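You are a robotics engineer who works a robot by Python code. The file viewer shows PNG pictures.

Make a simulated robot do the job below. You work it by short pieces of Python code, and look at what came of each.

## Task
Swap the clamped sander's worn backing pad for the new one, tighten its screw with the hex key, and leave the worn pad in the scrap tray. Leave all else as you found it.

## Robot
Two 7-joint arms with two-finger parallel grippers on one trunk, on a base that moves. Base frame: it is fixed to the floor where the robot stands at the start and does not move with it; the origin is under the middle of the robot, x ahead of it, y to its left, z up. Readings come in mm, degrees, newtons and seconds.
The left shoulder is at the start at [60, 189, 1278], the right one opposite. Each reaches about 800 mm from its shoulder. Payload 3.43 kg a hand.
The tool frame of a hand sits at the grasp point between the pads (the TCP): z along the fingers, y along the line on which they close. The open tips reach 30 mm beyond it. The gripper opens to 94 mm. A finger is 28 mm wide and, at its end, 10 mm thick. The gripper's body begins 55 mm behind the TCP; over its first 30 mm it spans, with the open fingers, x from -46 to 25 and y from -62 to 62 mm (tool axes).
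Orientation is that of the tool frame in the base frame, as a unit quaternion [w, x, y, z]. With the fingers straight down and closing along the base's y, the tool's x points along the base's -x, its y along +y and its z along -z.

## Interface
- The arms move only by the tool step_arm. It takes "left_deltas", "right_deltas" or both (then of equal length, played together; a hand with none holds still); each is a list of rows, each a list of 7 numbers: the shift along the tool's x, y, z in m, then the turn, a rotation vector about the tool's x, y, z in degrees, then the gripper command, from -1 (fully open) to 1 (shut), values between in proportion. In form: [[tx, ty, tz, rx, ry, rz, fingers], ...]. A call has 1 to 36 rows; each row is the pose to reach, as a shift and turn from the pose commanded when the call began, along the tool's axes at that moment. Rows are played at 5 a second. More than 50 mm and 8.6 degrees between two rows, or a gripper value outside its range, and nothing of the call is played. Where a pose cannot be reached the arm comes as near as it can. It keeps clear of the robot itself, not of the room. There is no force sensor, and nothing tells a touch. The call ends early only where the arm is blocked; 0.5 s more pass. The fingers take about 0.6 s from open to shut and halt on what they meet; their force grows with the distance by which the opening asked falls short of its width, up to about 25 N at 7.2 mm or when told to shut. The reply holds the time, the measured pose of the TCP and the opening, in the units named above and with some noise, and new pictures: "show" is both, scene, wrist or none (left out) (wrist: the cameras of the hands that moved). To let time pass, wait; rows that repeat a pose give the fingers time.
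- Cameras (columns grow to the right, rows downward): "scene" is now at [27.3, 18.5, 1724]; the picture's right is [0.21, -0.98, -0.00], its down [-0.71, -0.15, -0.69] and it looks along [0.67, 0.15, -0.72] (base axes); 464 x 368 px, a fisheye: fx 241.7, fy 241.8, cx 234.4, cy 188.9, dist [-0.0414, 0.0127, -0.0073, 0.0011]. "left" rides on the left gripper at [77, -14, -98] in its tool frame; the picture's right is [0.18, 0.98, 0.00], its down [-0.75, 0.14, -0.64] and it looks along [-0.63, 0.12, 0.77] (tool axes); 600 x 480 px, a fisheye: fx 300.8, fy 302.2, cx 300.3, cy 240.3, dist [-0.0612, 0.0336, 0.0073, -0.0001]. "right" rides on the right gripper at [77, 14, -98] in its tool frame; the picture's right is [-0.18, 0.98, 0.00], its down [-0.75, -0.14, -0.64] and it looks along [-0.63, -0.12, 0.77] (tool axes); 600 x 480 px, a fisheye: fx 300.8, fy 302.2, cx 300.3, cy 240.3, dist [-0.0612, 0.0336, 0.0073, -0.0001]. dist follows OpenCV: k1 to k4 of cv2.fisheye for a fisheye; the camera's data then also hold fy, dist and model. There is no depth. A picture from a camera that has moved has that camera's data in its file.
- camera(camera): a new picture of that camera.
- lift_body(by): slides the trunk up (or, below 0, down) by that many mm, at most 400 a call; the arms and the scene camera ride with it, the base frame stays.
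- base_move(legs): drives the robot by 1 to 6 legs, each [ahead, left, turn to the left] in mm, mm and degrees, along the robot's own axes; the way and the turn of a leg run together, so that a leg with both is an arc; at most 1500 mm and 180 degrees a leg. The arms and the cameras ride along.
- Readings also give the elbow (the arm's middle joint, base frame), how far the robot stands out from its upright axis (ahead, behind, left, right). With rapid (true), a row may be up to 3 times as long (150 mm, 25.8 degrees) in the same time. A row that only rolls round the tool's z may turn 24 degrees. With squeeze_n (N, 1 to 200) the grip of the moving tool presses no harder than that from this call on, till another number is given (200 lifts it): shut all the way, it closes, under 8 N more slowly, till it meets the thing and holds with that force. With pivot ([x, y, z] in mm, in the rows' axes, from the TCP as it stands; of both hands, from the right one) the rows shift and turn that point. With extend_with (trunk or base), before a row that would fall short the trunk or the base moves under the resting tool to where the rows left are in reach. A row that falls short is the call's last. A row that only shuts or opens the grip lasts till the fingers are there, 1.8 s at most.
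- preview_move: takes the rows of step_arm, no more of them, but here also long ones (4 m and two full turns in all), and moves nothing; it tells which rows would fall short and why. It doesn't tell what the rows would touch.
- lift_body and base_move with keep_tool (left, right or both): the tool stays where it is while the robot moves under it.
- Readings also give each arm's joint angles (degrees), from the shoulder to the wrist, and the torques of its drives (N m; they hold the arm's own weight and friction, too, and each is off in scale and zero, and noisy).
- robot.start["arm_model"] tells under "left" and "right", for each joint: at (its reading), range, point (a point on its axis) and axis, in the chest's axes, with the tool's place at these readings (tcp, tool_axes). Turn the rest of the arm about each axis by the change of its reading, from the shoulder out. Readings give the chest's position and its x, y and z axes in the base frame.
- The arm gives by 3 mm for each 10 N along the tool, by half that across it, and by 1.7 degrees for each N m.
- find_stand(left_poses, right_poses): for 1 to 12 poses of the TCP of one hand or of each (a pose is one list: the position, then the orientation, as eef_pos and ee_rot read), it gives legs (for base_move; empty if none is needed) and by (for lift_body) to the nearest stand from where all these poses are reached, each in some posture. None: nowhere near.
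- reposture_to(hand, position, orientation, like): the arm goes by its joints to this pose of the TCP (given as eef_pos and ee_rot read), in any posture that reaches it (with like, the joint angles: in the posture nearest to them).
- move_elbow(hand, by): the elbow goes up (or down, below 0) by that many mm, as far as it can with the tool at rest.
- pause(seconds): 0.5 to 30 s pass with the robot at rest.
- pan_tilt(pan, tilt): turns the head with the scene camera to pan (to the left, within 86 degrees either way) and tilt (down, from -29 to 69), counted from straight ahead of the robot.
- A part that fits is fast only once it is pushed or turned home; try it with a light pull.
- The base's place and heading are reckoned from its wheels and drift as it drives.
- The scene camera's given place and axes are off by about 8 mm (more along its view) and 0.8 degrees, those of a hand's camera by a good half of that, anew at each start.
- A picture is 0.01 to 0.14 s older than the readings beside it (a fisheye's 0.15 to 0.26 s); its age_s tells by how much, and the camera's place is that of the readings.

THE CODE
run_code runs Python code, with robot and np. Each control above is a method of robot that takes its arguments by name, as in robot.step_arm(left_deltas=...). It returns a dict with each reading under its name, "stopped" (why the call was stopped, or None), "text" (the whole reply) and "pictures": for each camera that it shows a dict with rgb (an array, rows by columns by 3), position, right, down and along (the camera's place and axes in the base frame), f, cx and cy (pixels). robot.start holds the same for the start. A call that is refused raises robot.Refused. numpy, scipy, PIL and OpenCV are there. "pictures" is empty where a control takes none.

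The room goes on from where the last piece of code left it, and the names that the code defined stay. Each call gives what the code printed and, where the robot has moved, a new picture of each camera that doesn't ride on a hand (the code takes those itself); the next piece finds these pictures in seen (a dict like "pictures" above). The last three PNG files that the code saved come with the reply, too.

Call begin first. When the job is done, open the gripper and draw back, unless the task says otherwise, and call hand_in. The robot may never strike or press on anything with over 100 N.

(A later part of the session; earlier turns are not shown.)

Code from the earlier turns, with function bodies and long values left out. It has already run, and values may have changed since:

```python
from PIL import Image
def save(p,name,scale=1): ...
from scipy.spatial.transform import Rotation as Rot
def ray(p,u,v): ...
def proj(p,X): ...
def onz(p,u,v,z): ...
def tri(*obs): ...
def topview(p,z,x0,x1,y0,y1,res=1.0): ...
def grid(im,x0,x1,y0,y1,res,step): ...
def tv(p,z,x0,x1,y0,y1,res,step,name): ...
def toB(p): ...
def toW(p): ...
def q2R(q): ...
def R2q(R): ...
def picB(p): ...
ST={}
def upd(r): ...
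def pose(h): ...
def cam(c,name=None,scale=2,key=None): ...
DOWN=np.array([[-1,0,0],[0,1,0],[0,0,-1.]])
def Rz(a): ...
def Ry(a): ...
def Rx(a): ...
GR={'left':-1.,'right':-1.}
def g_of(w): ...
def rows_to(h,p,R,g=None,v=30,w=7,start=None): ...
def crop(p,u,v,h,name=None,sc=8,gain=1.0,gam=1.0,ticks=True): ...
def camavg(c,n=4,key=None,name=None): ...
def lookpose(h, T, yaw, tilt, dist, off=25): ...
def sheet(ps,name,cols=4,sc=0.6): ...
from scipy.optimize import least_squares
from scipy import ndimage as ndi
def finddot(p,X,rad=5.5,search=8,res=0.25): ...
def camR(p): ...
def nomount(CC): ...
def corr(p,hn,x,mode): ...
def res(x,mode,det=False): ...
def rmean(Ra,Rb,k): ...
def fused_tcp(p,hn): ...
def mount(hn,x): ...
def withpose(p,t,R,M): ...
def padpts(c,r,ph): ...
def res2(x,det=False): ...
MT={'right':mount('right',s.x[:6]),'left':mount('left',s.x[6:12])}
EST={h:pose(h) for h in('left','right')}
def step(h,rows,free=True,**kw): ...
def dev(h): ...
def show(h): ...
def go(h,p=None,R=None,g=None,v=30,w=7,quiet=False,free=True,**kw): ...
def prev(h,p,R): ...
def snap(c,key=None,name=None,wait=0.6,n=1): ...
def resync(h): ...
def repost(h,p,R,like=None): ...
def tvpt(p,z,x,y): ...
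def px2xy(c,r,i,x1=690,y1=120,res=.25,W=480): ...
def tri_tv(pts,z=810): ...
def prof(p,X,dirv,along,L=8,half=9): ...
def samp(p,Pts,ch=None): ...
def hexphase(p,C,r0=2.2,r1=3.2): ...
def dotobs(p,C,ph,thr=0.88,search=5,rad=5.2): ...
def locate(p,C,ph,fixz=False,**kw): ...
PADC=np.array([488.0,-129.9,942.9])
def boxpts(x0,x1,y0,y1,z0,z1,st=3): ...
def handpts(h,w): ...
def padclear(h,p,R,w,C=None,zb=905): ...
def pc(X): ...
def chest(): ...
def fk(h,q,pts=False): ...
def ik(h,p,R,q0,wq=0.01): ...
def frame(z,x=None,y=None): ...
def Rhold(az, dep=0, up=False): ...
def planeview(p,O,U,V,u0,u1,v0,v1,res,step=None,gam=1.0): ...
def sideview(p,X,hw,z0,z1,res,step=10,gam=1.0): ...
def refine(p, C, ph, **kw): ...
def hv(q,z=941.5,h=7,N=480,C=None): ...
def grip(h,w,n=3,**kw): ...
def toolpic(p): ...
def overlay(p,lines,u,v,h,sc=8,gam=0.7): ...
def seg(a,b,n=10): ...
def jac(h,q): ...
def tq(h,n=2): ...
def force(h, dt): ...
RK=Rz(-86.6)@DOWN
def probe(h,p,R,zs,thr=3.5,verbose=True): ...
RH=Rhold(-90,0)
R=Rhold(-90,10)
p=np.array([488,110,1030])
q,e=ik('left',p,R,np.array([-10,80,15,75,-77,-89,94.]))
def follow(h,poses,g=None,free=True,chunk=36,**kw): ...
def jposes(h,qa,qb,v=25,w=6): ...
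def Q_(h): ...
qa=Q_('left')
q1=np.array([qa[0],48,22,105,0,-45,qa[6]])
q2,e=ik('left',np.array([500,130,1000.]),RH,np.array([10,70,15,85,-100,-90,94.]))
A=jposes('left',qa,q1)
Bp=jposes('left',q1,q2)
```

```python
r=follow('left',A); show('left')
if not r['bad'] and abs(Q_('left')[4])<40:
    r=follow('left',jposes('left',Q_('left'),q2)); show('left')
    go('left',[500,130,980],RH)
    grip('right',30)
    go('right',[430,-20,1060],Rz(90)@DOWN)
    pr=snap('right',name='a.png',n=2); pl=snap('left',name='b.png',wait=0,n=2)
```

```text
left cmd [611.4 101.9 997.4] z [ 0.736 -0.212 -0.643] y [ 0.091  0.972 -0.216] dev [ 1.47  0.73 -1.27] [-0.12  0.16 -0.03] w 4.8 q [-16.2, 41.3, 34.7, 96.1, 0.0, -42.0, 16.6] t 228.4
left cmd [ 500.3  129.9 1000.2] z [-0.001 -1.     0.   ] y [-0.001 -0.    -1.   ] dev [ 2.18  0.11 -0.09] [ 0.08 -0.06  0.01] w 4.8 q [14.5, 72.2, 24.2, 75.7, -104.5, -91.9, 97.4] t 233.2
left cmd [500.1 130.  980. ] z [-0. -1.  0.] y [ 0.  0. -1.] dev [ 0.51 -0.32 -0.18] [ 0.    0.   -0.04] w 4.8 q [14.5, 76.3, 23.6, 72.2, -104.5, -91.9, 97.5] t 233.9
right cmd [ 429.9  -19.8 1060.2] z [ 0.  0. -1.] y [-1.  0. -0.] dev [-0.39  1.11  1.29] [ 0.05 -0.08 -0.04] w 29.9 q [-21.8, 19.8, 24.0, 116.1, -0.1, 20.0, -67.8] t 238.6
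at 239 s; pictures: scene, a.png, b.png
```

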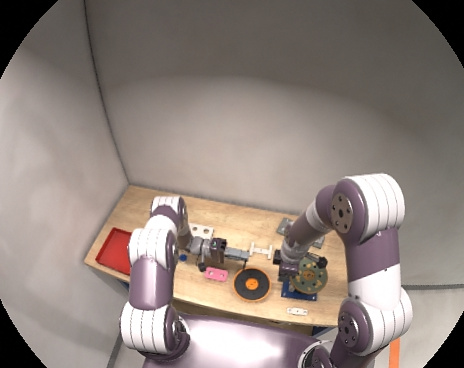

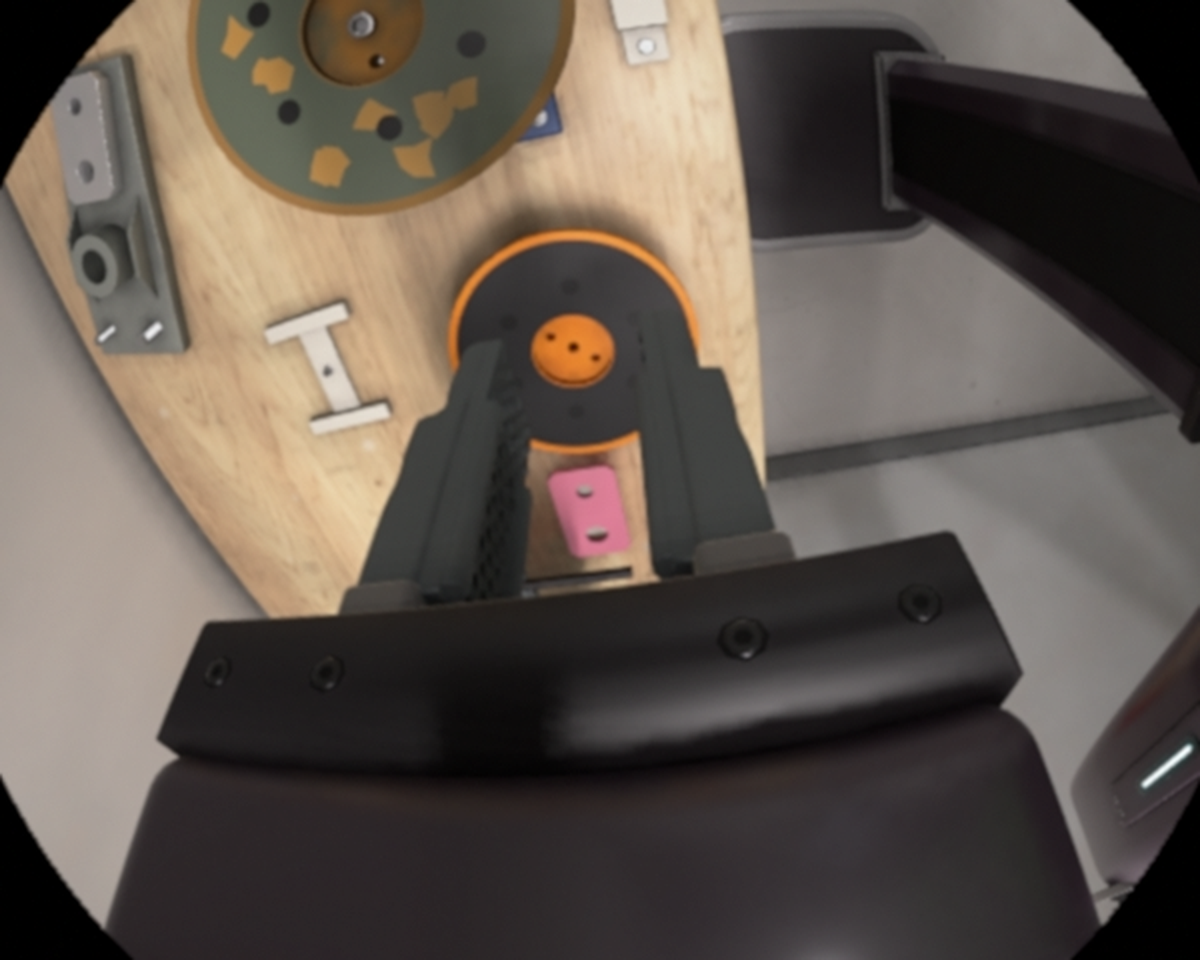

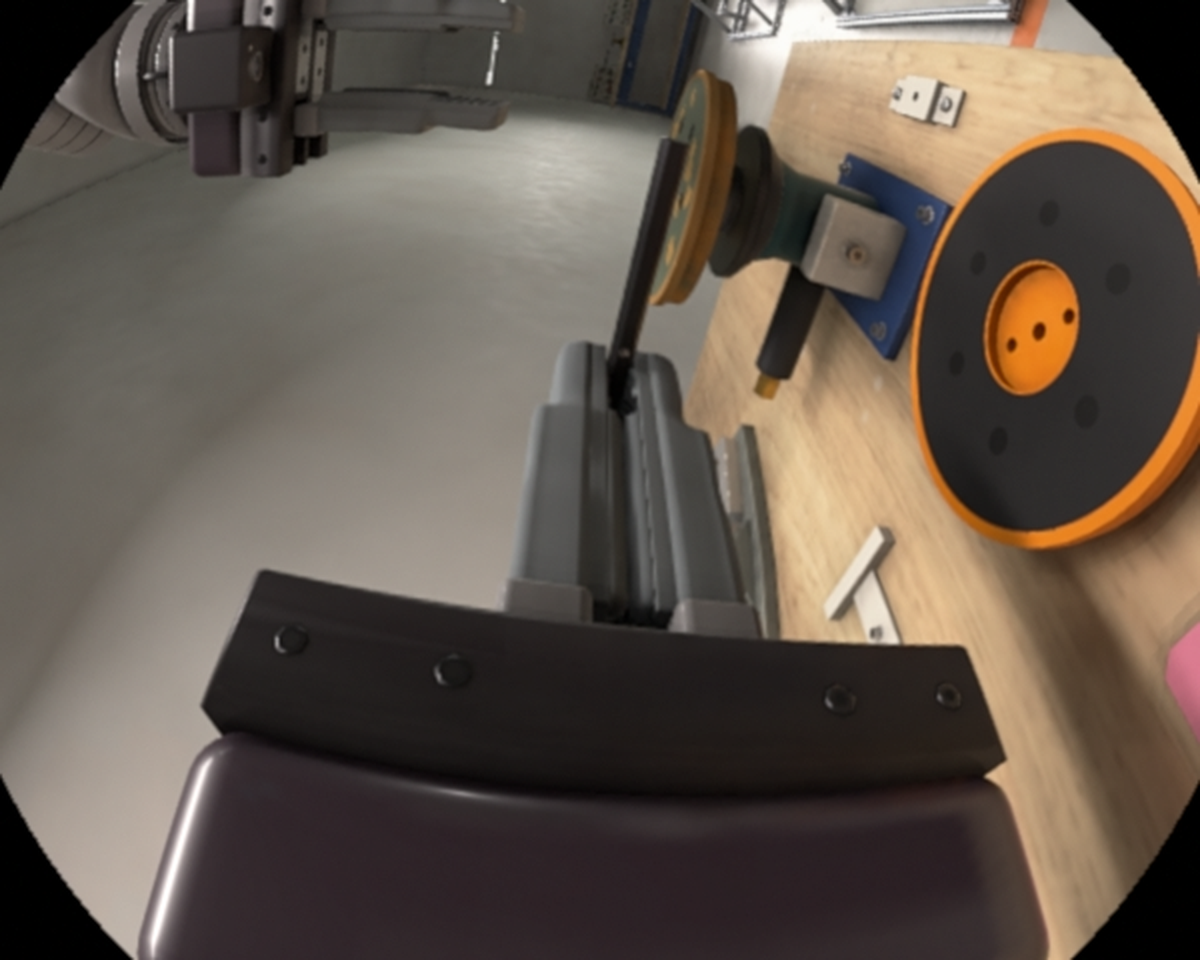

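```python
grip('right',60)
HV=[]
for p,yw in (([490,80,1060],90),([490,100,1065],135),([480,100,1065],180),([540,100,1065],180)):
    r=go('right',p,Rz(yw)@DOWN); HV.append(snap('right',n=2))
    if r['bad']: break
pl=snap('left',wait=0,n=2)
def keyline(C,a,b,Ll=93,Ls=34,rb=8):
    # C corner of the axes, a unit to the free end, b unit to the short tip
    C=np.array(C,float);a=np.array(a,float);b=np.array(b,float)
    arc=[C+rb*a+rb*b-rb*(np.cos(t)*b+np.sin(t)*a) for t in np.linspace(0,np.pi/2,6)]
    return np.vstack([seg(C+Ll*a,C+rb*a,12),arc,seg(C+rb*b,C+Ls*b,6)])
tl,Rl=EST['left']; KC=tl+Rl@[-27.3,0,21.5]; ka=Rl[:,0];kb=Rl[:,1]
def keyov(p,C,a,b,h=90,sc=4,X=None):
    uv=proj(p,C+a*35+b*8 if X is None else X); return overlay(p,[keyline(C,a,b)],uv[0],uv[1],h,sc)
sheet([keyov(p,KC,ka,kb,80,3) for p in HV+[pl]],'a.png',3,1.0)
```

```text
right cmd [ 489.9   80.  1060. ] z [-0. -0. -1.] y [-1.  0.  0.] dev [-0.8  -0.12 -0.09] [-0.05  0.09 -0.04] w 59.9 q [-31.5, 34.3, 17.1, 95.2, -0.1, 33.4, -58.2] t 242.0
right cmd [ 490.    99.9 1064.8] z [-0. -0. -1.] y [-0.707 -0.707  0.   ] dev [ 0.24 -0.51 -1.23] [-0.16  0.12 -0.09] w 59.9 q [-33.8, 35.4, 16.3, 92.5, -0.2, 35.9, -100.9] t 244.5
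right cmd [ 480.2  100.  1065. ] z [-0. -0. -1.] y [ 0. -1.  0.] dev [ 1.45  0.06 -0.  ] [-0.19  0.05  0.03] w 59.9 q [-34.5, 33.7, 17.4, 94.1, -0.3, 34.9, -145.2] t 246.8
right cmd [ 540.1  100.  1065. ] z [-0. -0. -1.] y [-0. -1.  0.] dev [0.9  0.1  0.35] [-0.17  0.15 -0.16] w 59.9 q [-30.3, 42.6, 13.0, 81.7, -0.2, 42.7, -149.3] t 248.4
at 249 s; pictures: scene, a.png
```

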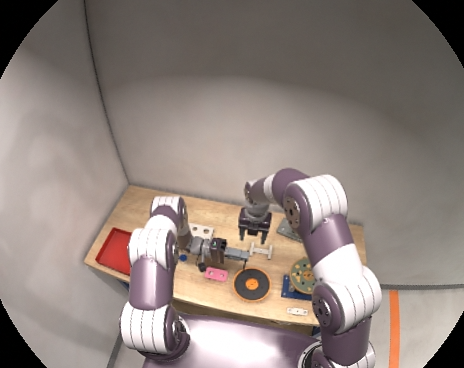

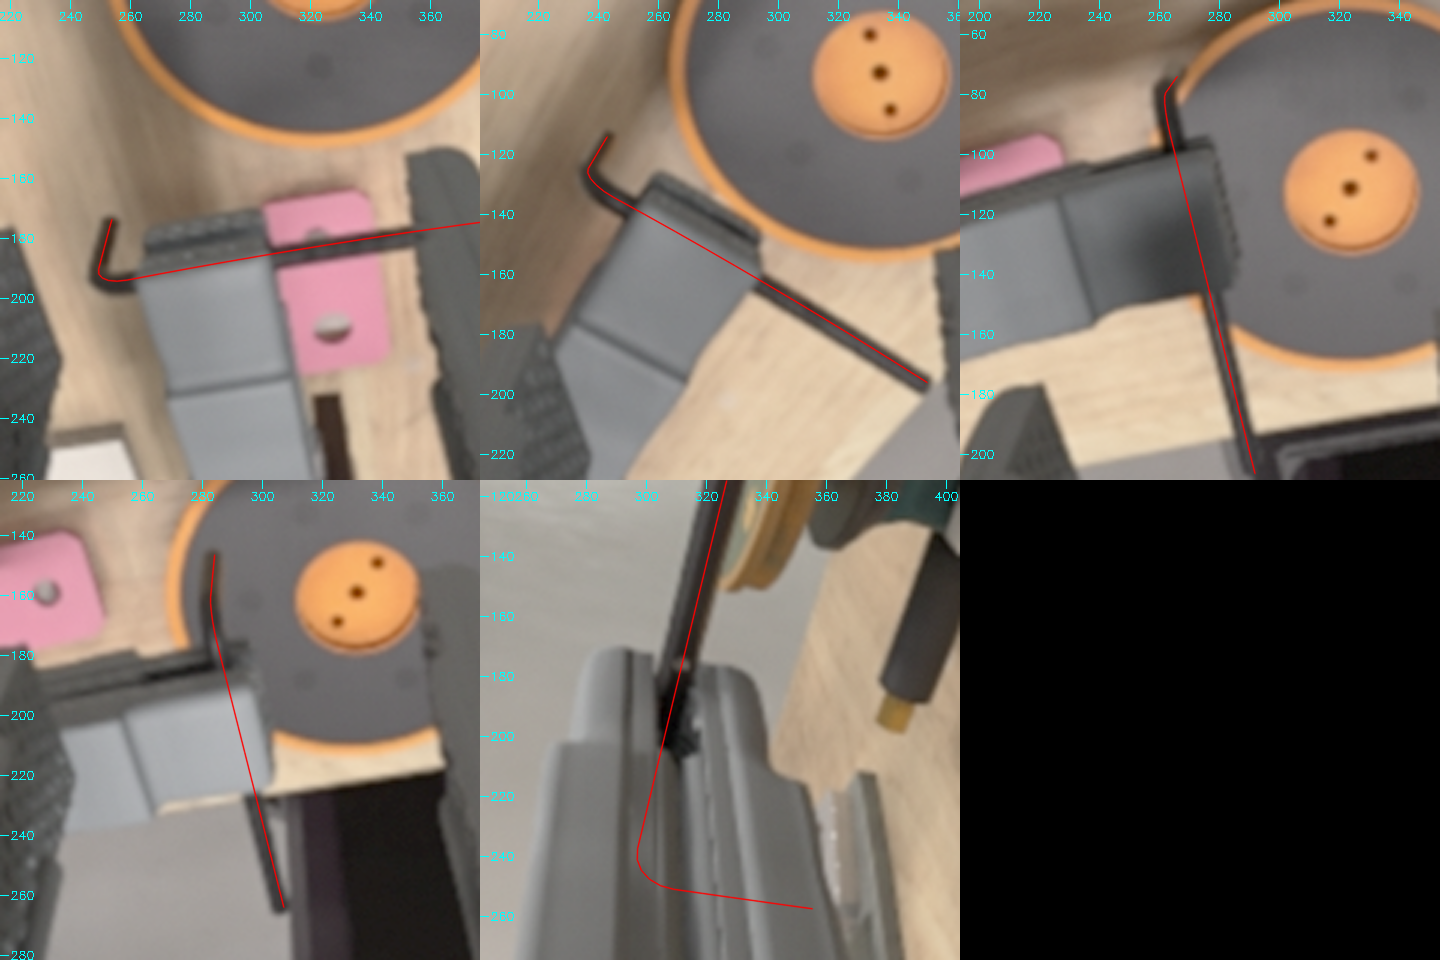

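```python
RG=Rz(180)@DOWN
grip('right',22)
go('right',[463.4,109,1030],RG)
prev('right',[463.4,109,997.6],RG)
r=go('right',[463.4,109,997.6],RG,v=6,free=False)
pr=snap('right',n=2); pl=snap('left',wait=0,n=2)
save(pr,'a.png',2);save(pl,'b.png',2)
```

```text
right cmd [ 463.4  109.1 1030. ] z [-0. -0. -1.] y [-0. -1.  0.] dev [ 0.17  0.86 -0.  ] [-0.19  0.05 -0.16] w 22.0 q [-36.9, 36.2, 20.5, 94.1, -0.5, 29.2, -142.4] t 251.0
every row is in reach
right cmd [463.4 109.  997.6] z [-0. -0. -1.] y [-0. -1. -0.] dev [ 1.29  0.05 -0.2 ] [-0.28  0.31 -0.18] w 22.0 q [-36.9, 40.4, 22.0, 91.9, -0.3, 25.9, -142.5] t 252.5
at 253 s; pictures: scene, a.png, b.png
```

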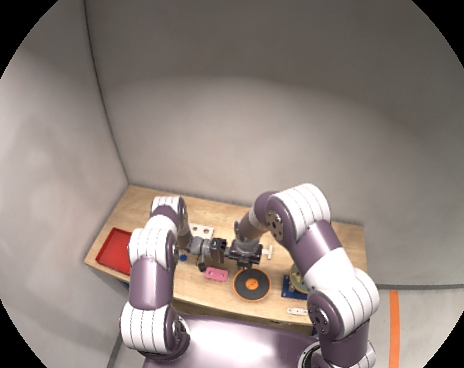

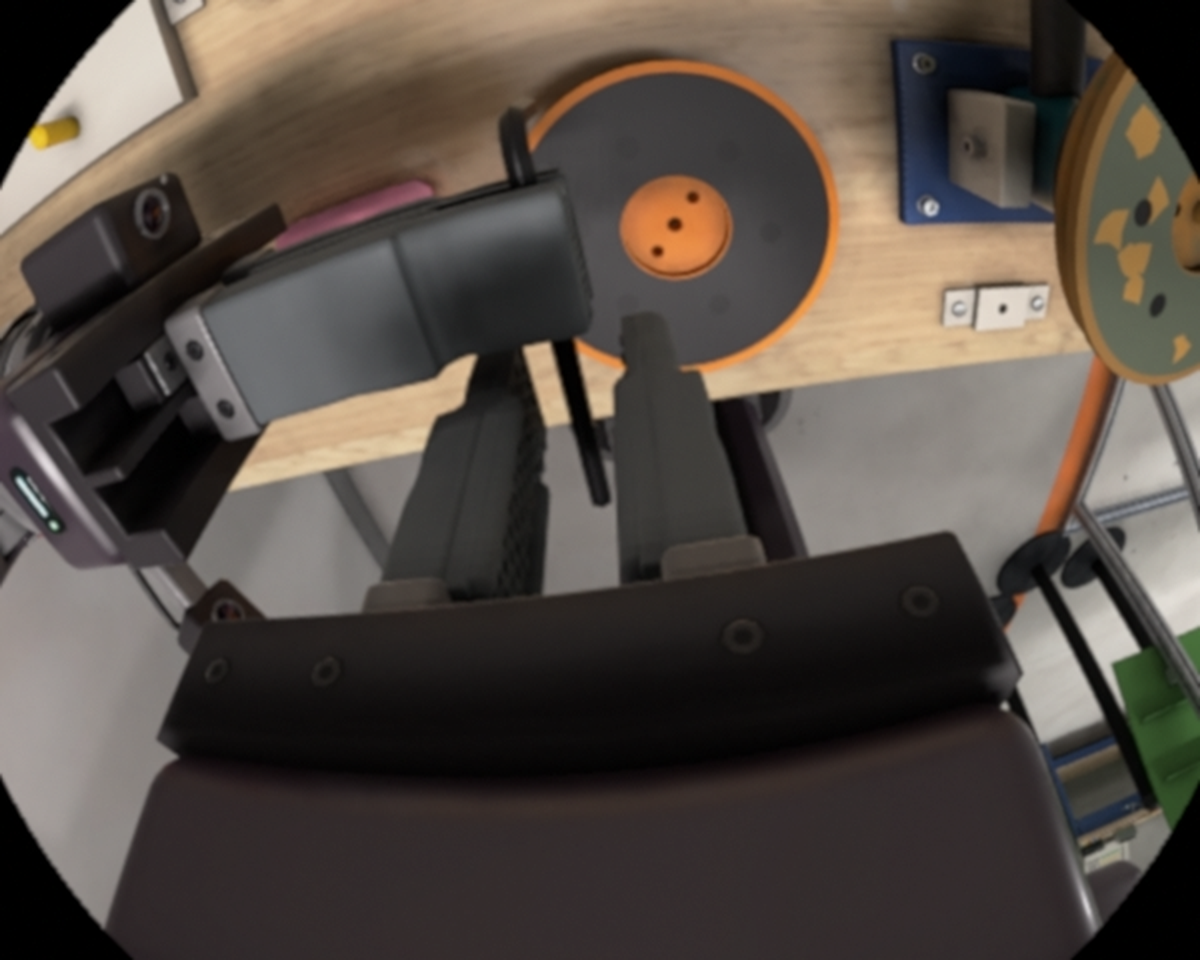

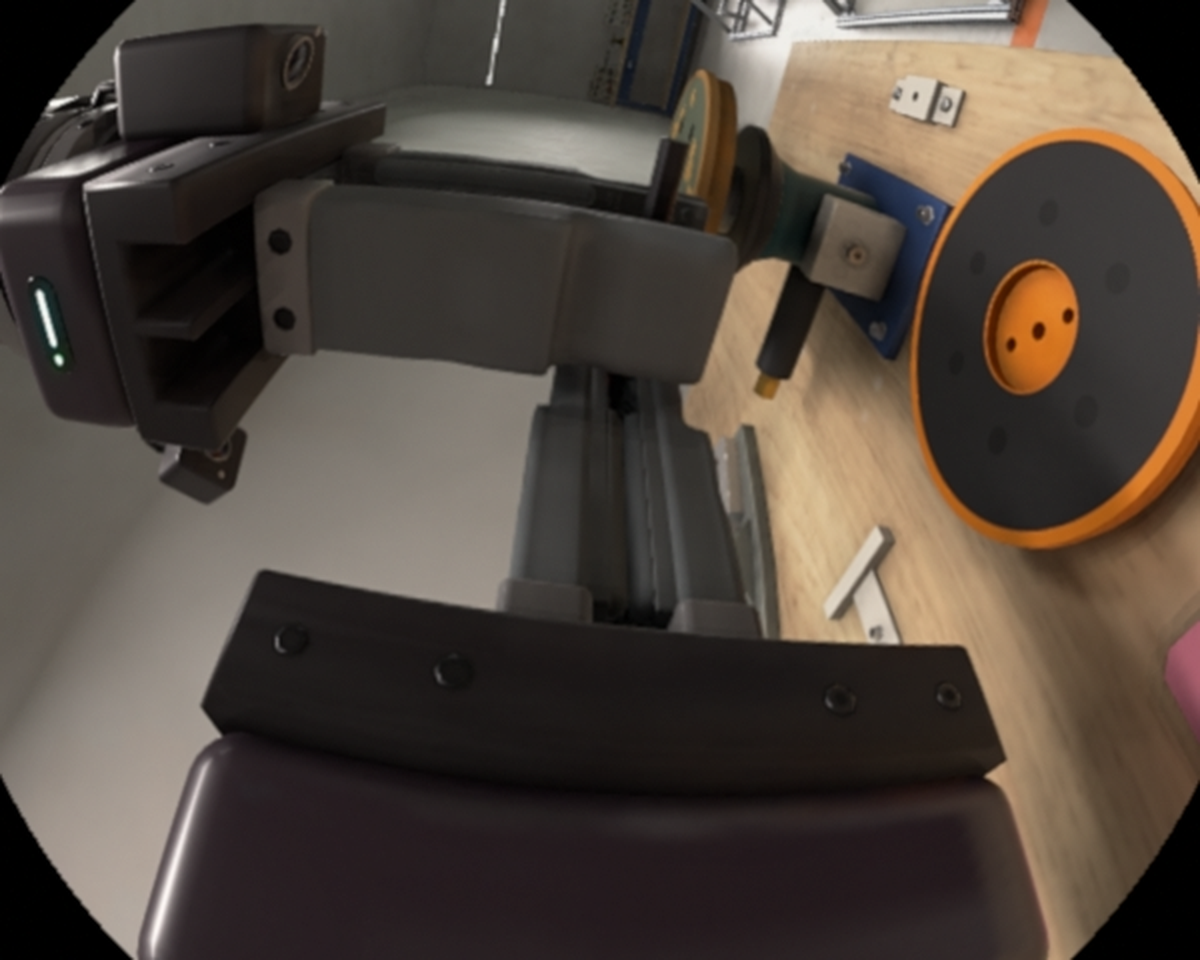

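```python
def toolview(p,z,x0,x1,y0,y1,res,step=10,gam=0.7):
    return planeview(toolpic(p),[0,0,z],[0,1,0],[1,0,0],y0,y1,x0,x1,res,step,gam)
Image.fromarray(toolview(pr,17.6,-40,80,-30,30,0.125)).save('a.png')
```

```text
at 253 s; pictures: a.png
```

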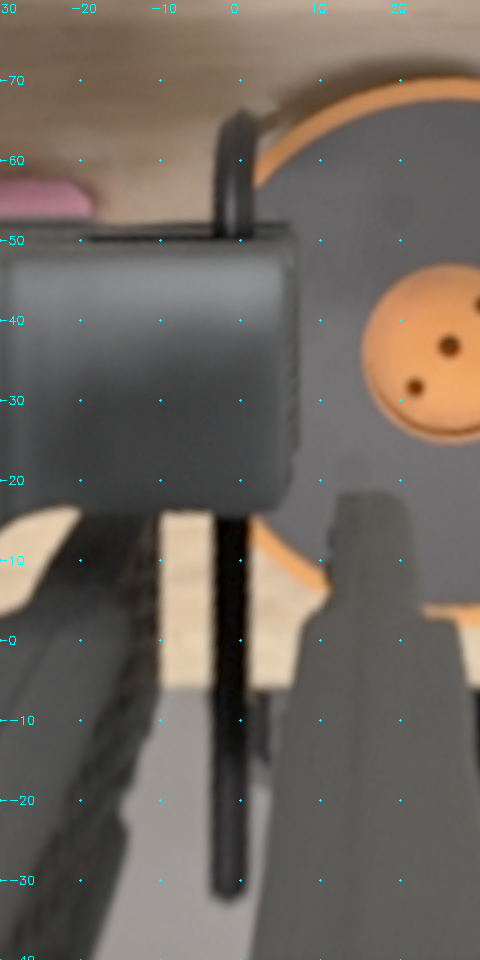

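```python
RG=Rz(179.6)@DOWN
go('right',[463.4,110.1,997.6],RG,free=False)
print(grip('right',0,n=5))
HANDOVER={'left':tuple(x.copy() for x in EST['left']),'right':tuple(x.copy() for x in EST['right'])}
print(grip('left',20,n=4), ST['right_grip_width'])
go('left',[500,175,980],RH,v=10)
pr=snap('right',n=3); pl=snap('left',wait=0,n=3)
Image.fromarray(toolview(pr,17.6,-40,80,-30,30,0.125)).save('a.png');save(pl,'b.png',2)
```

```text
right cmd [463.4 110.1 997.6] z [-0. -0. -1.] y [-0.007 -1.    -0.   ] dev [-0.17 -0.38 -0.2 ] [-0.3   0.2   0.22] w 22.0 q [-37.0, 40.6, 21.9, 91.7, -0.3, 25.9, -142.4] t 253.5
3.8
20.1 3.8
left cmd [500.  175.2 980.1] z [ 0. -1.  0.] y [-0.001 -0.    -1.   ] dev [-0.25  1.12  0.44] [-0.15  0.26  0.18] w 20.1 q [20.8, 77.7, 22.1, 70.0, -110.4, -93.6, 99.7] t 258.1
at 259 s; pictures: scene, a.png, b.png
```

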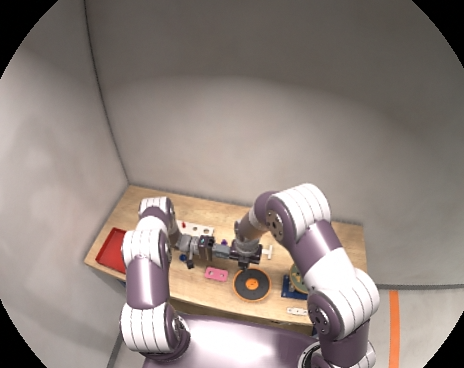

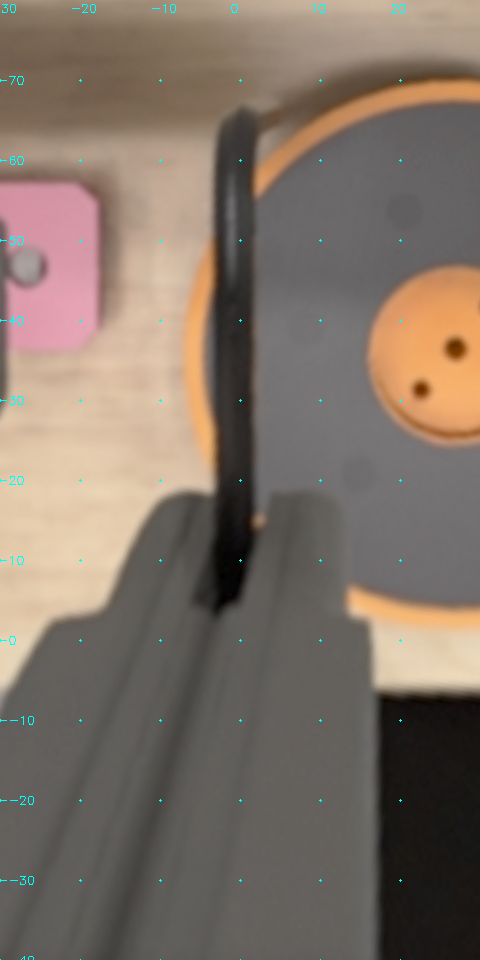

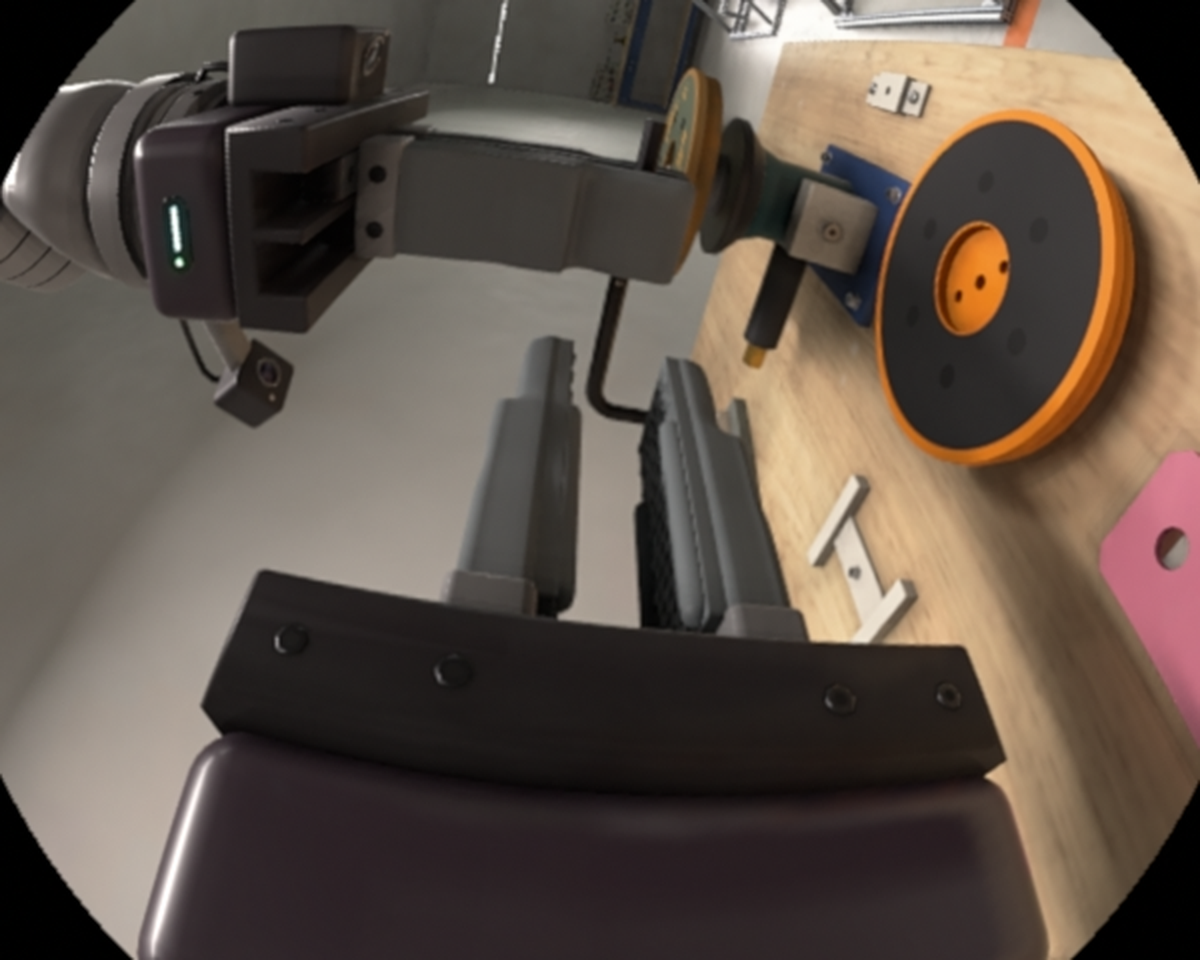

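```python
grip('left',94)
def pairsnap(n=3):
    pr=snap('right',n=n); pl=snap('left',wait=0,n=n); return pr,pl
def inright(pl,pr):
    t,R=pr['T']; q=dict(pl); q['position']=R.T@(pl['position']-t)
    for k in('right','down','along'): q[k]=R.T@pl[k]
    return q
KP=[]
go('left',[530,170,965],RH,quiet=True); KP.append(pairsnap())
go('right',[480,50,997],Rz(140)@DOWN,quiet=True); go('left',[520,150,965],RH,quiet=True); KP.append(pairsnap())
go('right',[480,60,997],Rz(100)@DOWN,quiet=True); KP.append(pairsnap())
KT=dict(C=np.array([63,0,17.6]),a=np.array([-1,0,0.]),b=np.array([0,0,1.]))
sheet([keyov(inright(pl,pr),KT['C'],KT['a'],KT['b'],60,4,X=KT['C']+[-15,0,15]) for pr,pl in KP],'a.png',3,1.0)
```

```text
at 266 s; pictures: scene, a.png
```

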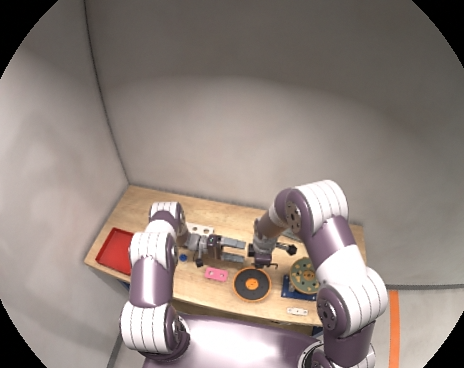

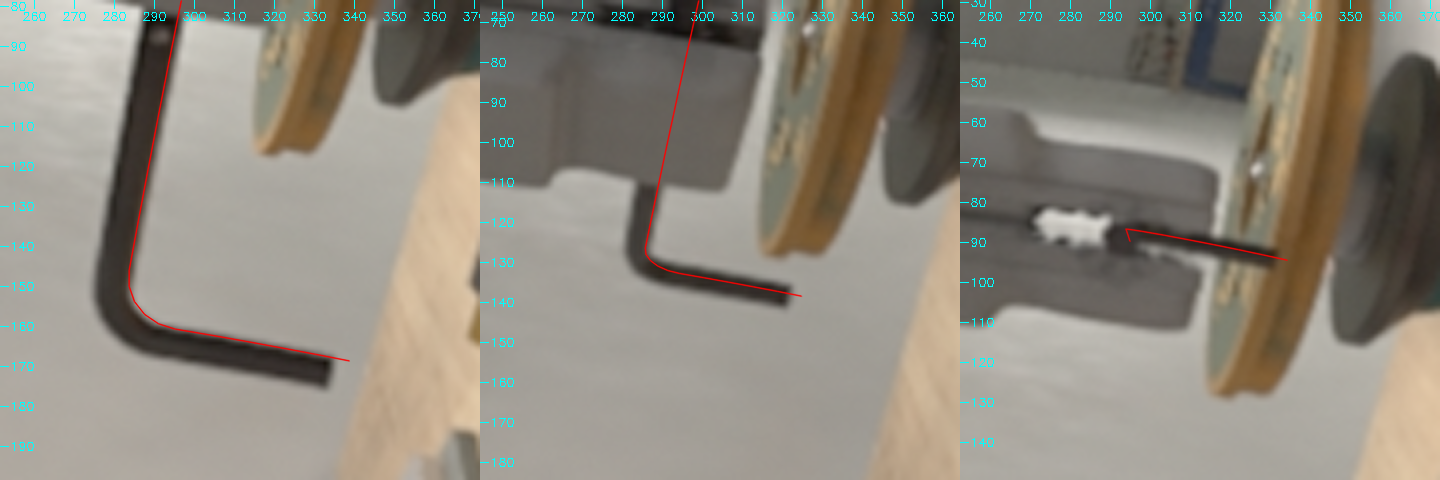

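```python
TIP=np.array([64.0,-0.3,49.7])
def keypose(yaw,z,xy=None,tilt=None):
    R=Rz(yaw)@DOWN
    if tilt is not None: R=R@tilt
    c=np.array([*(PADC[:2] if xy is None else xy),z]); return c-R@TIP,R
go('right',[470,0,1040],Rz(90)@DOWN,quiet=True)
go('right',[480,-130,1040],Rz(0)@DOWN,quiet=True)
go('right',*keypose(-118,985),quiet=True)
go('right',*keypose(-118,948.5),v=8)
def leftview(az,dep,d=135,zc=945):
    R=Rhold(az,dep); return np.array([PADC[0],PADC[1],zc])-d*R[:,2],R
for az,dep in((-125,25),(-90,25),(-45,30),(-40,35)):
    p,R=leftview(az,dep); print(az,p.round(),ik('left',p,R,Q_('left')),(p+R@MT['left'][0]-PADC).round())
```

```text
right cmd [ 458.2 -186.6  998. ] z [ 0. -0. -1.] y [ 0.883 -0.469  0.   ] dev [ 0.14 -0.7  -1.23] [-0.07 -0.13  0.25] w 3.8 q [9.1, 28.8, 31.8, 107.1, 0.0, 12.2, 108.8] t 276.3
-125 [ 558.  -30. 1002.] (array([ -12.8,   88.6,    1.5,   41.7, -123.1,  -88.6,  133.6]), 0.0) [ 52. 211. 115.]
-90 [ 488.   -8. 1002.] (array([-10.2,  55. ,  26.7,  91.6, -83.1, -64. ,  97.3]), 0.0) [-78. 203. 115.]
-45 [ 405.  -47. 1012.] (array([-48.5,  48. ,  29.7, 123. ,   3. , -80.7,  91.2]), 0.0) [-191.   81.  133.]
-40 [ 403.  -59. 1022.] (array([-54.2,  44.6,  24.8, 125.4,  12.3, -69.4,  93.7]), 0.0) [-188.   56.  149.]
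at 276 s; pictures: scene
```

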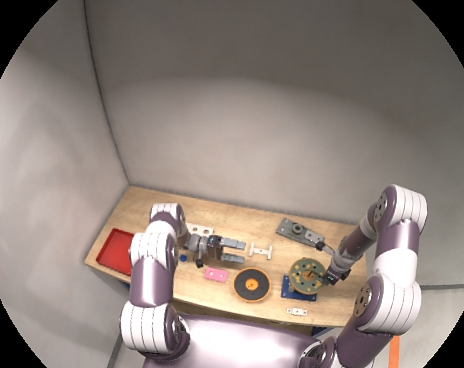

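```python
grip('left',0)
go('left',*leftview(-110,22,150),quiet=True)
def goview(az,dep=22,d=100):
    # swing round the sander at a constant distance
    z=EST['left'][1][:,2]; a0=np.degrees(np.arctan2(z[1],z[0])); n=int(max(1,np.ceil(abs(az-a0)/5)))
    go('left',*leftview(a0,dep,d),quiet=True)
    return follow('left',[leftview(a,dep,d) for a in np.linspace(a0,az,n+1)[1:]])
goview(-120); show('left'); va=refine(snap('left',n=4),PADC,0,thr=0.8)
goview(-48,28); show('left'); vb=refine(snap('left',n=4),PADC,0,thr=0.8)
vr=refine(snap('right',n=4,wait=0),PADC,0)
print(va['fit'],vb['fit'],vr['fit'])
def sv(p): return sideview(p,PADC,25,925,985,0.1,5,0.8)
Image.fromarray(np.hstack([sv(va),sv(vb)])).save('a.png')
save(vr,'b.png',2)
```

```text
left cmd [534.3 -49.5 982.5] z [-0.464 -0.803 -0.375] y [ 0.187  0.325 -0.927] dev [-0.15  0.98 -0.05] [0.12 0.18 0.1 ] w 0.1 q [-14.4, 83.2, 7.6, 52.1, -115.5, -81.5, 126.0] t 281.7
left cmd [428.9 -64.4 991.9] z [ 0.591 -0.656 -0.469] y [-0.314  0.349 -0.883] dev [ 0.14 -0.5  -0.39] [ 0.   -0.29  0.13] w 0.1 q [-44.9, 42.1, 46.7, 103.9, -2.9, -75.0, 89.1] t 286.5
(3, array([-0.19, -1.  ,  1.3 ,  0.05, -0.04, -0.08]), 0.20110240784158237) (3, array([ 0.82, -0.69,  0.72,  0.03,  0.  , -0.03]), 0.10623996470757283) (3, array([-0.26, -0.27,  0.  , -0.01,  0.02,  0.01]), 0.18236378051768318)
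at 287 s; pictures: scene, a.png, b.png
```

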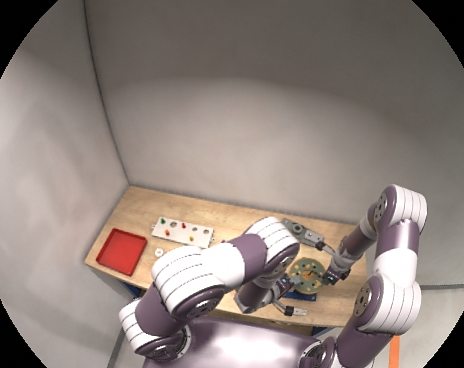

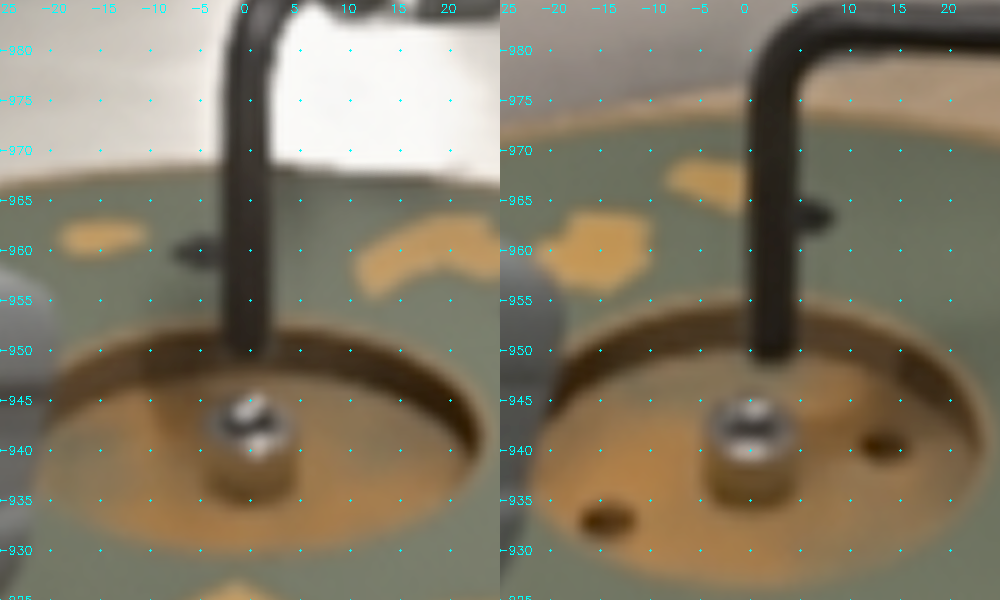

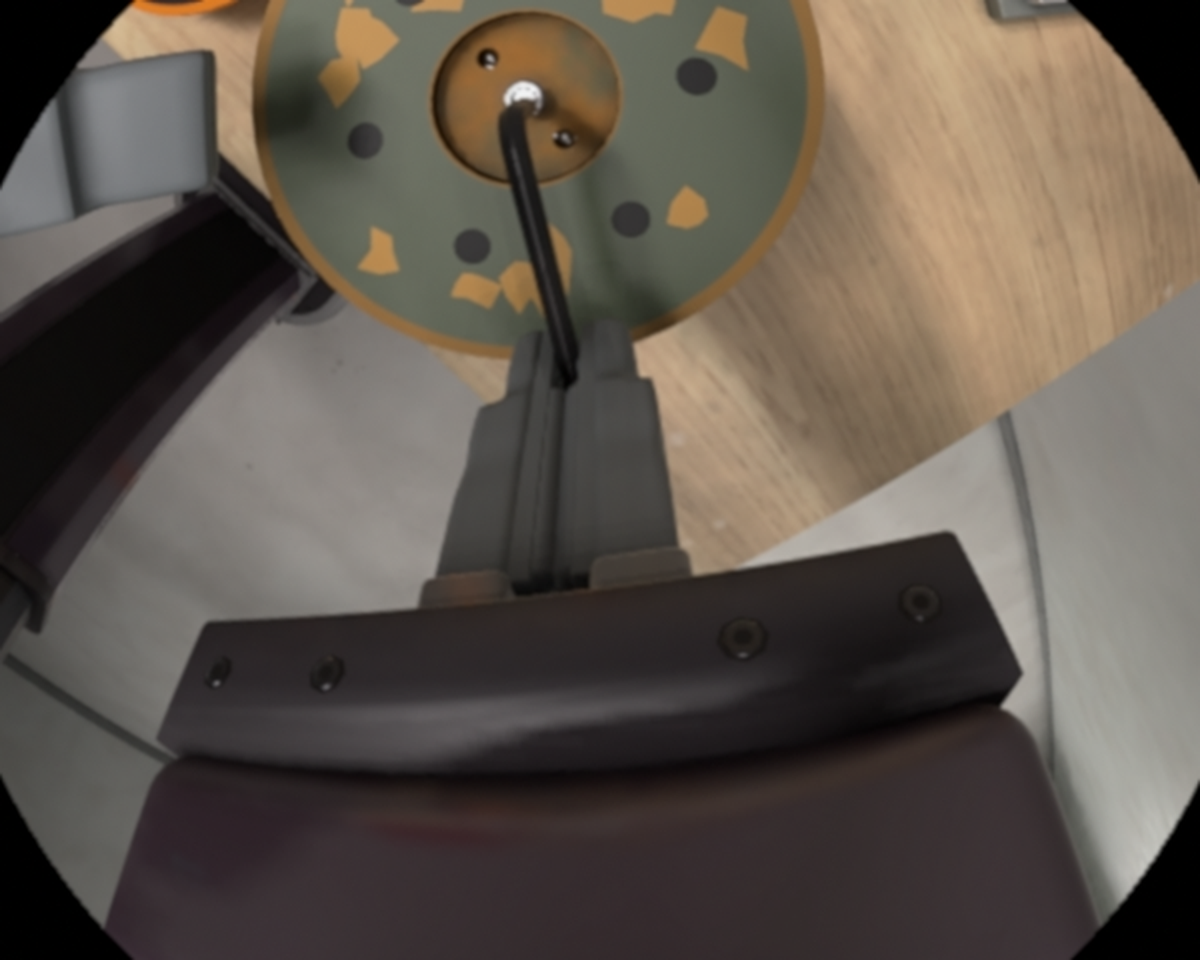

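```python
def Uof(p,X):
    d=np.array([X[0],X[1],0])-p['position']*[1,1,0]; d/=np.linalg.norm(d); return np.cross(d,[0,0,1])
def keycentre(p,z0,z1,C=None):
    C=PADC if C is None else C
    im=planeview(p,[C[0],C[1],0],Uof(p,C),[0,0,1],-10,10,z0,z1,0.05).astype(float)[...,1]
    us=np.arange(-10,10,0.05)[:im.shape[1]]; zs=np.arange(z1,z0,-0.05)[:im.shape[0]]; out=[]
    for i in range(0,len(zs)-10,10):
        g=ndi.gaussian_filter1d(im[i:i+10].mean(0),2); d=np.gradient(g)
        best=None
        k=np.argmin(ndi.uniform_filter1d(g,90)); a=max(k-85,0); l=a+np.argmin(d[a:k]); r=k+np.argmax(d[k:k+85])
        if 4.3<us[r]-us[l]<6.4: out.append((zs[i+5],(us[l]+us[r])/2,us[r]-us[l]))
    out=np.array(out); f=least_squares(lambda x:x[0]+x[1]*(out[:,0]-z0)-out[:,1],[0,0],loss='soft_l1',f_scale=0.08).x
    return round(float(np.median(out[:,1])),2),round(float(np.degrees(f[1])),2),round(float(np.median(out[:,2])),2),len(out)
def headcentre(p,z0=936.5,z1=939.5,C=None):
    C=PADC if C is None else C
    im=planeview(p,[C[0],C[1],0],Uof(p,C),[0,0,1],-9,9,z0,z1,0.05).astype(float)[...,0].mean(0); us=np.arange(-9,9,0.05)[:len(im)]
    d=np.gradient(ndi.gaussian_filter1d(im,2)); l=np.argmin(np.where((us<-3.5)&(us>-6.5),d,9)); r=np.argmax(np.where((us>3.5)&(us<6.5),d,-9))
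    return round((us[l]+us[r])/2,2),round(us[r]-us[l],2)
for v in(va,vb): print(keycentre(v,953,972),headcentre(v),Uof(v,PADC).round(3))
def offs(vs,z0,z1,usehead=True):
    A=np.array([Uof(v,PADC)[:2] for v in vs]); b=[keycentre(v,z0,z1)[0]-(headcentre(v)[0] if usehead else 0) for v in vs]
    return np.linalg.lstsq(A,b,rcond=None)[0]
o=offs([va,vb],953,965);print(o)
t,R=EST['right']; go('right',t+[-o[0],-o[1],-4],R,free=False)
vb=refine(snap('left',n=4),PADC,0,thr=0.8); vr0=refine(snap('right',n=4,wait=0),PADC,0)
goview(-120); va=refine(snap('left',n=4),PADC,0,thr=0.8)
for v in(va,vb): print(keycentre(v,953,970),headcentre(v),v['fit'])
o=offs([va,vb],953,965);print(o)
Image.fromarray(np.hstack([sv(va),sv(vb)])).save('a.png')
```

```text
(-0.4, -0.04, 4.85, 37) (np.float64(-0.05), np.float64(9.4)) [-0.994  0.105  0.   ]
(2.28, -0.06, 5.33, 32) (np.float64(-0.22), np.float64(9.45)) [-0.385 -0.923  0.   ]
[ 0.065099   -2.71387312]
right cmd [ 458.2 -183.9  994. ] z [ 0. -0. -1.] y [ 0.883 -0.469  0.   ] dev [ 1.78 -0.05  0.47] [0.01 0.02 0.25] w 3.8 q [8.2, 29.4, 32.0, 106.6, -0.1, 11.9, 109.8] t 288.3
(0.05, -0.71, 4.9, 33) (np.float64(0.25), np.float64(8.7)) (3, array([-0.37, -0.66,  1.22,  0.06, -0.04, -0.13]), 0.22805780224257016)
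(-2.05, 0.38, 4.95, 33) (np.float64(-0.12), np.float64(9.45)) (3, array([ 0.69, -0.87,  0.78,  0.02, -0.  , -0.03]), 0.09657510068429537)
[0.38851936 1.95049025]
at 294 s; pictures: scene, a.png
```

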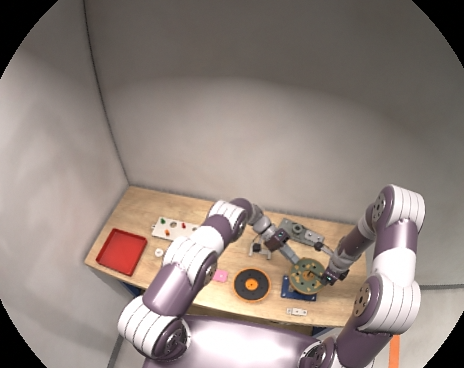

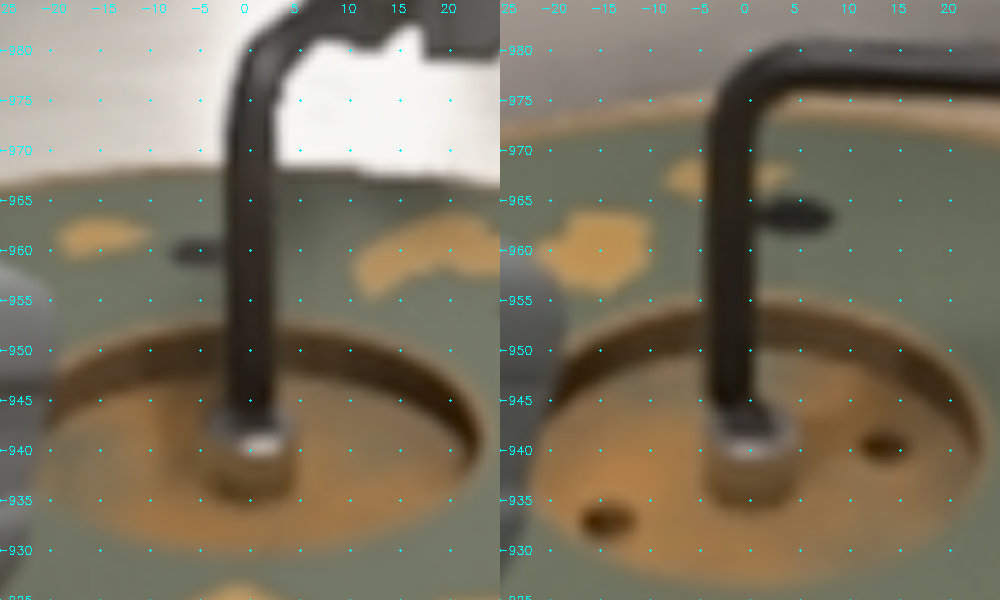

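```python
def tipof(v): return v['T'][0]+v['T'][1]@TIP
print(vr['fit'],tipof(vr).round(2),vr0['fit'],tipof(vr0).round(2))
def rtip(ph=0,n=2,wait=0.6):
    v=refine(snap('right',n=n,wait=wait),PADC,ph,thr=0.8); t,R=EST['right']; ct=t+R@TIP; m=pose('right')
    return v,ct,m[0]+m[1]@TIP
def rep():
    v,ct,mt=rtip(); print('cmd',(ct-PADC).round(2),'read',(mt-PADC).round(2),'vision',(tipof(v)-PADC).round(2),v['fit'][0],ST['right_joint angles'],ST['right_joint torques'][:3]); return v
rep()
def nudge(h,d,**kw):
    t,R=EST[h]; return go(h,t+np.array(d,float),R,free=False,quiet=True,**kw)
for d in ([0,-1,0],[0,-1,0],[0,-1,0],[0,-1,0],[0,1,0],[0,1,0],[0,1,0],[0,-1,0]):
    nudge('right',d); rep()
```

```text
(3, array([-0.26, -0.27,  0.  , -0.01,  0.02,  0.01]), 0.18236378051768318) [ 488.02 -132.52  947.78] (3, array([-1.36,  0.08, -0.3 , -0.  ,  0.03, -0.03]), 0.14651018612731778) [ 488.29 -128.03  944.25]
cmd [-0.07  2.62  1.42] read [0.99 2.27 1.4 ] vision [0.09 2.2  1.25] 4 [8.3, 29.2, 32.1, 106.9, 0.0, 11.7, 109.6] [0.32, -10.85, -7.62]
cmd [-0.07  1.62  1.42] read [-0.36  2.09  1.3 ] vision [0.09 1.35 1.22] 4 [8.4, 29.2, 32.1, 106.8, 0.0, 11.7, 109.5] [0.25, -10.8, -7.65]
cmd [-0.07  0.62  1.42] read [-0.14  2.08  0.9 ] vision [0.17 0.45 1.17] 4 [8.6, 29.3, 32.0, 106.8, 0.0, 11.7, 109.3] [0.35, -10.76, -7.78]
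cmd [-0.07 -0.38  1.42] read [-0.01  0.2   1.9 ] vision [ 0.23 -0.44  1.11] 4 [8.7, 29.3, 32.0, 106.8, 0.0, 11.7, 109.1] [0.24, -10.72, -7.84]
cmd [-0.07 -1.38  1.42] read [ 0.45 -0.84  1.8 ] vision [ 0.29 -1.82  1.14] 4 [9.0, 29.3, 32.0, 106.7, 0.0, 11.8, 108.9] [0.24, -10.88, -7.7]
cmd [-0.07 -0.38  1.42] read [-0.24 -0.02  2.4 ] vision [-0.11 -0.74  2.06] 4 [8.8, 29.1, 32.0, 106.9, 0.0, 11.8, 109.1] [0.13, -10.88, -7.76]
cmd [-0.07  0.62  1.42] read [0.64 0.99 0.8 ] vision [-0.52  0.37  0.98] 4 [8.6, 29.2, 32.1, 106.9, 0.0, 11.6, 109.3] [0.23, -10.66, -7.67]
cmd [-0.07  1.62  1.42] read [-0.83  2.91  2.1 ] vision [-0.31  1.23  1.48] 4 [8.5, 29.1, 32.1, 106.9, 0.0, 11.7, 109.4] [0.24, -10.81, -7.82]
cmd [-0.07  0.62  1.42] read [-1.59  1.27  2.2 ] vision [-0.24  0.39  1.47] 4 [8.6, 29.2, 32.1, 106.9, 0.0, 11.7, 109.3] [0.34, -10.69, -7.62]
at 303 s; pictures: scene
```

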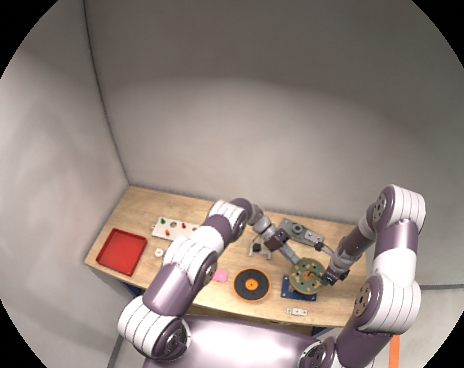

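```python
nudge('right',[0.12,-0.45,0]); v=rep()
t0=tq('right',3)
for i in range(10):
    nudge('right',[0,0,-0.8]); v,ct,mt=rtip(); F=force('right',tq('right',2)-t0)
    print(i,'cmd',(ct-PADC).round(2),'vis',(tipof(v)-PADC).round(2),F.round(1))
    if F[2]>2.5: break
va=refine(snap('left',n=4),PADC,0,thr=0.8)
Image.fromarray(np.hstack([sv(va),crop(v,260,55,30,None,10)])).save('a.png')
```

```text
cmd [0.05 0.17 1.42] read [-1.59  1.27  2.2 ] vision [-0.24  0.4   1.48] 4 [8.6, 29.2, 32.1, 106.9, 0.0, 11.7, 109.3] [0.28, -10.94, -7.81]
0 cmd [0.05 0.17 0.62] vis [-0.19 -0.49  0.41] [-0.  -0.3  0.3]
1 cmd [ 0.05  0.17 -0.18] vis [-0.19 -0.49  0.4 ] [ 0.4 -0.1 -0.3]
2 cmd [ 0.05  0.17 -0.98] vis [-0.34 -0.4  -0.6 ] [ 0.2 -0.2 -0. ]
3 cmd [ 0.05  0.17 -1.78] vis [-0.05 -0.13 -1.3 ] [ 0.4 -0.1 -0.3]
4 cmd [ 0.05  0.17 -2.58] vis [-0.2   0.01 -2.32] [ 0.3 -0.2 -0.4]
5 cmd [ 0.05  0.17 -3.38] vis [-0.05 -0.18 -2.76] [ 0.9 -1.8  0.9]
6 cmd [ 0.05  0.17 -4.18] vis [-0.02 -0.27 -2.95] [ 0.6 -1.8  2.3]
7 cmd [ 0.05  0.17 -4.98] vis [-0.07 -0.31 -4.75] [ 0.8 -0.1 -1.7]
8 cmd [ 0.05  0.17 -5.78] vis [-0.05 -0.35 -5.58] [ 0.6 -0.5 -0.3]
9 cmd [ 0.05  0.17 -6.58] vis [-0.05 -0.32 -5.54] [ 0.4 -1.1  2.4]
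at 321 s; pictures: scene, a.png
```

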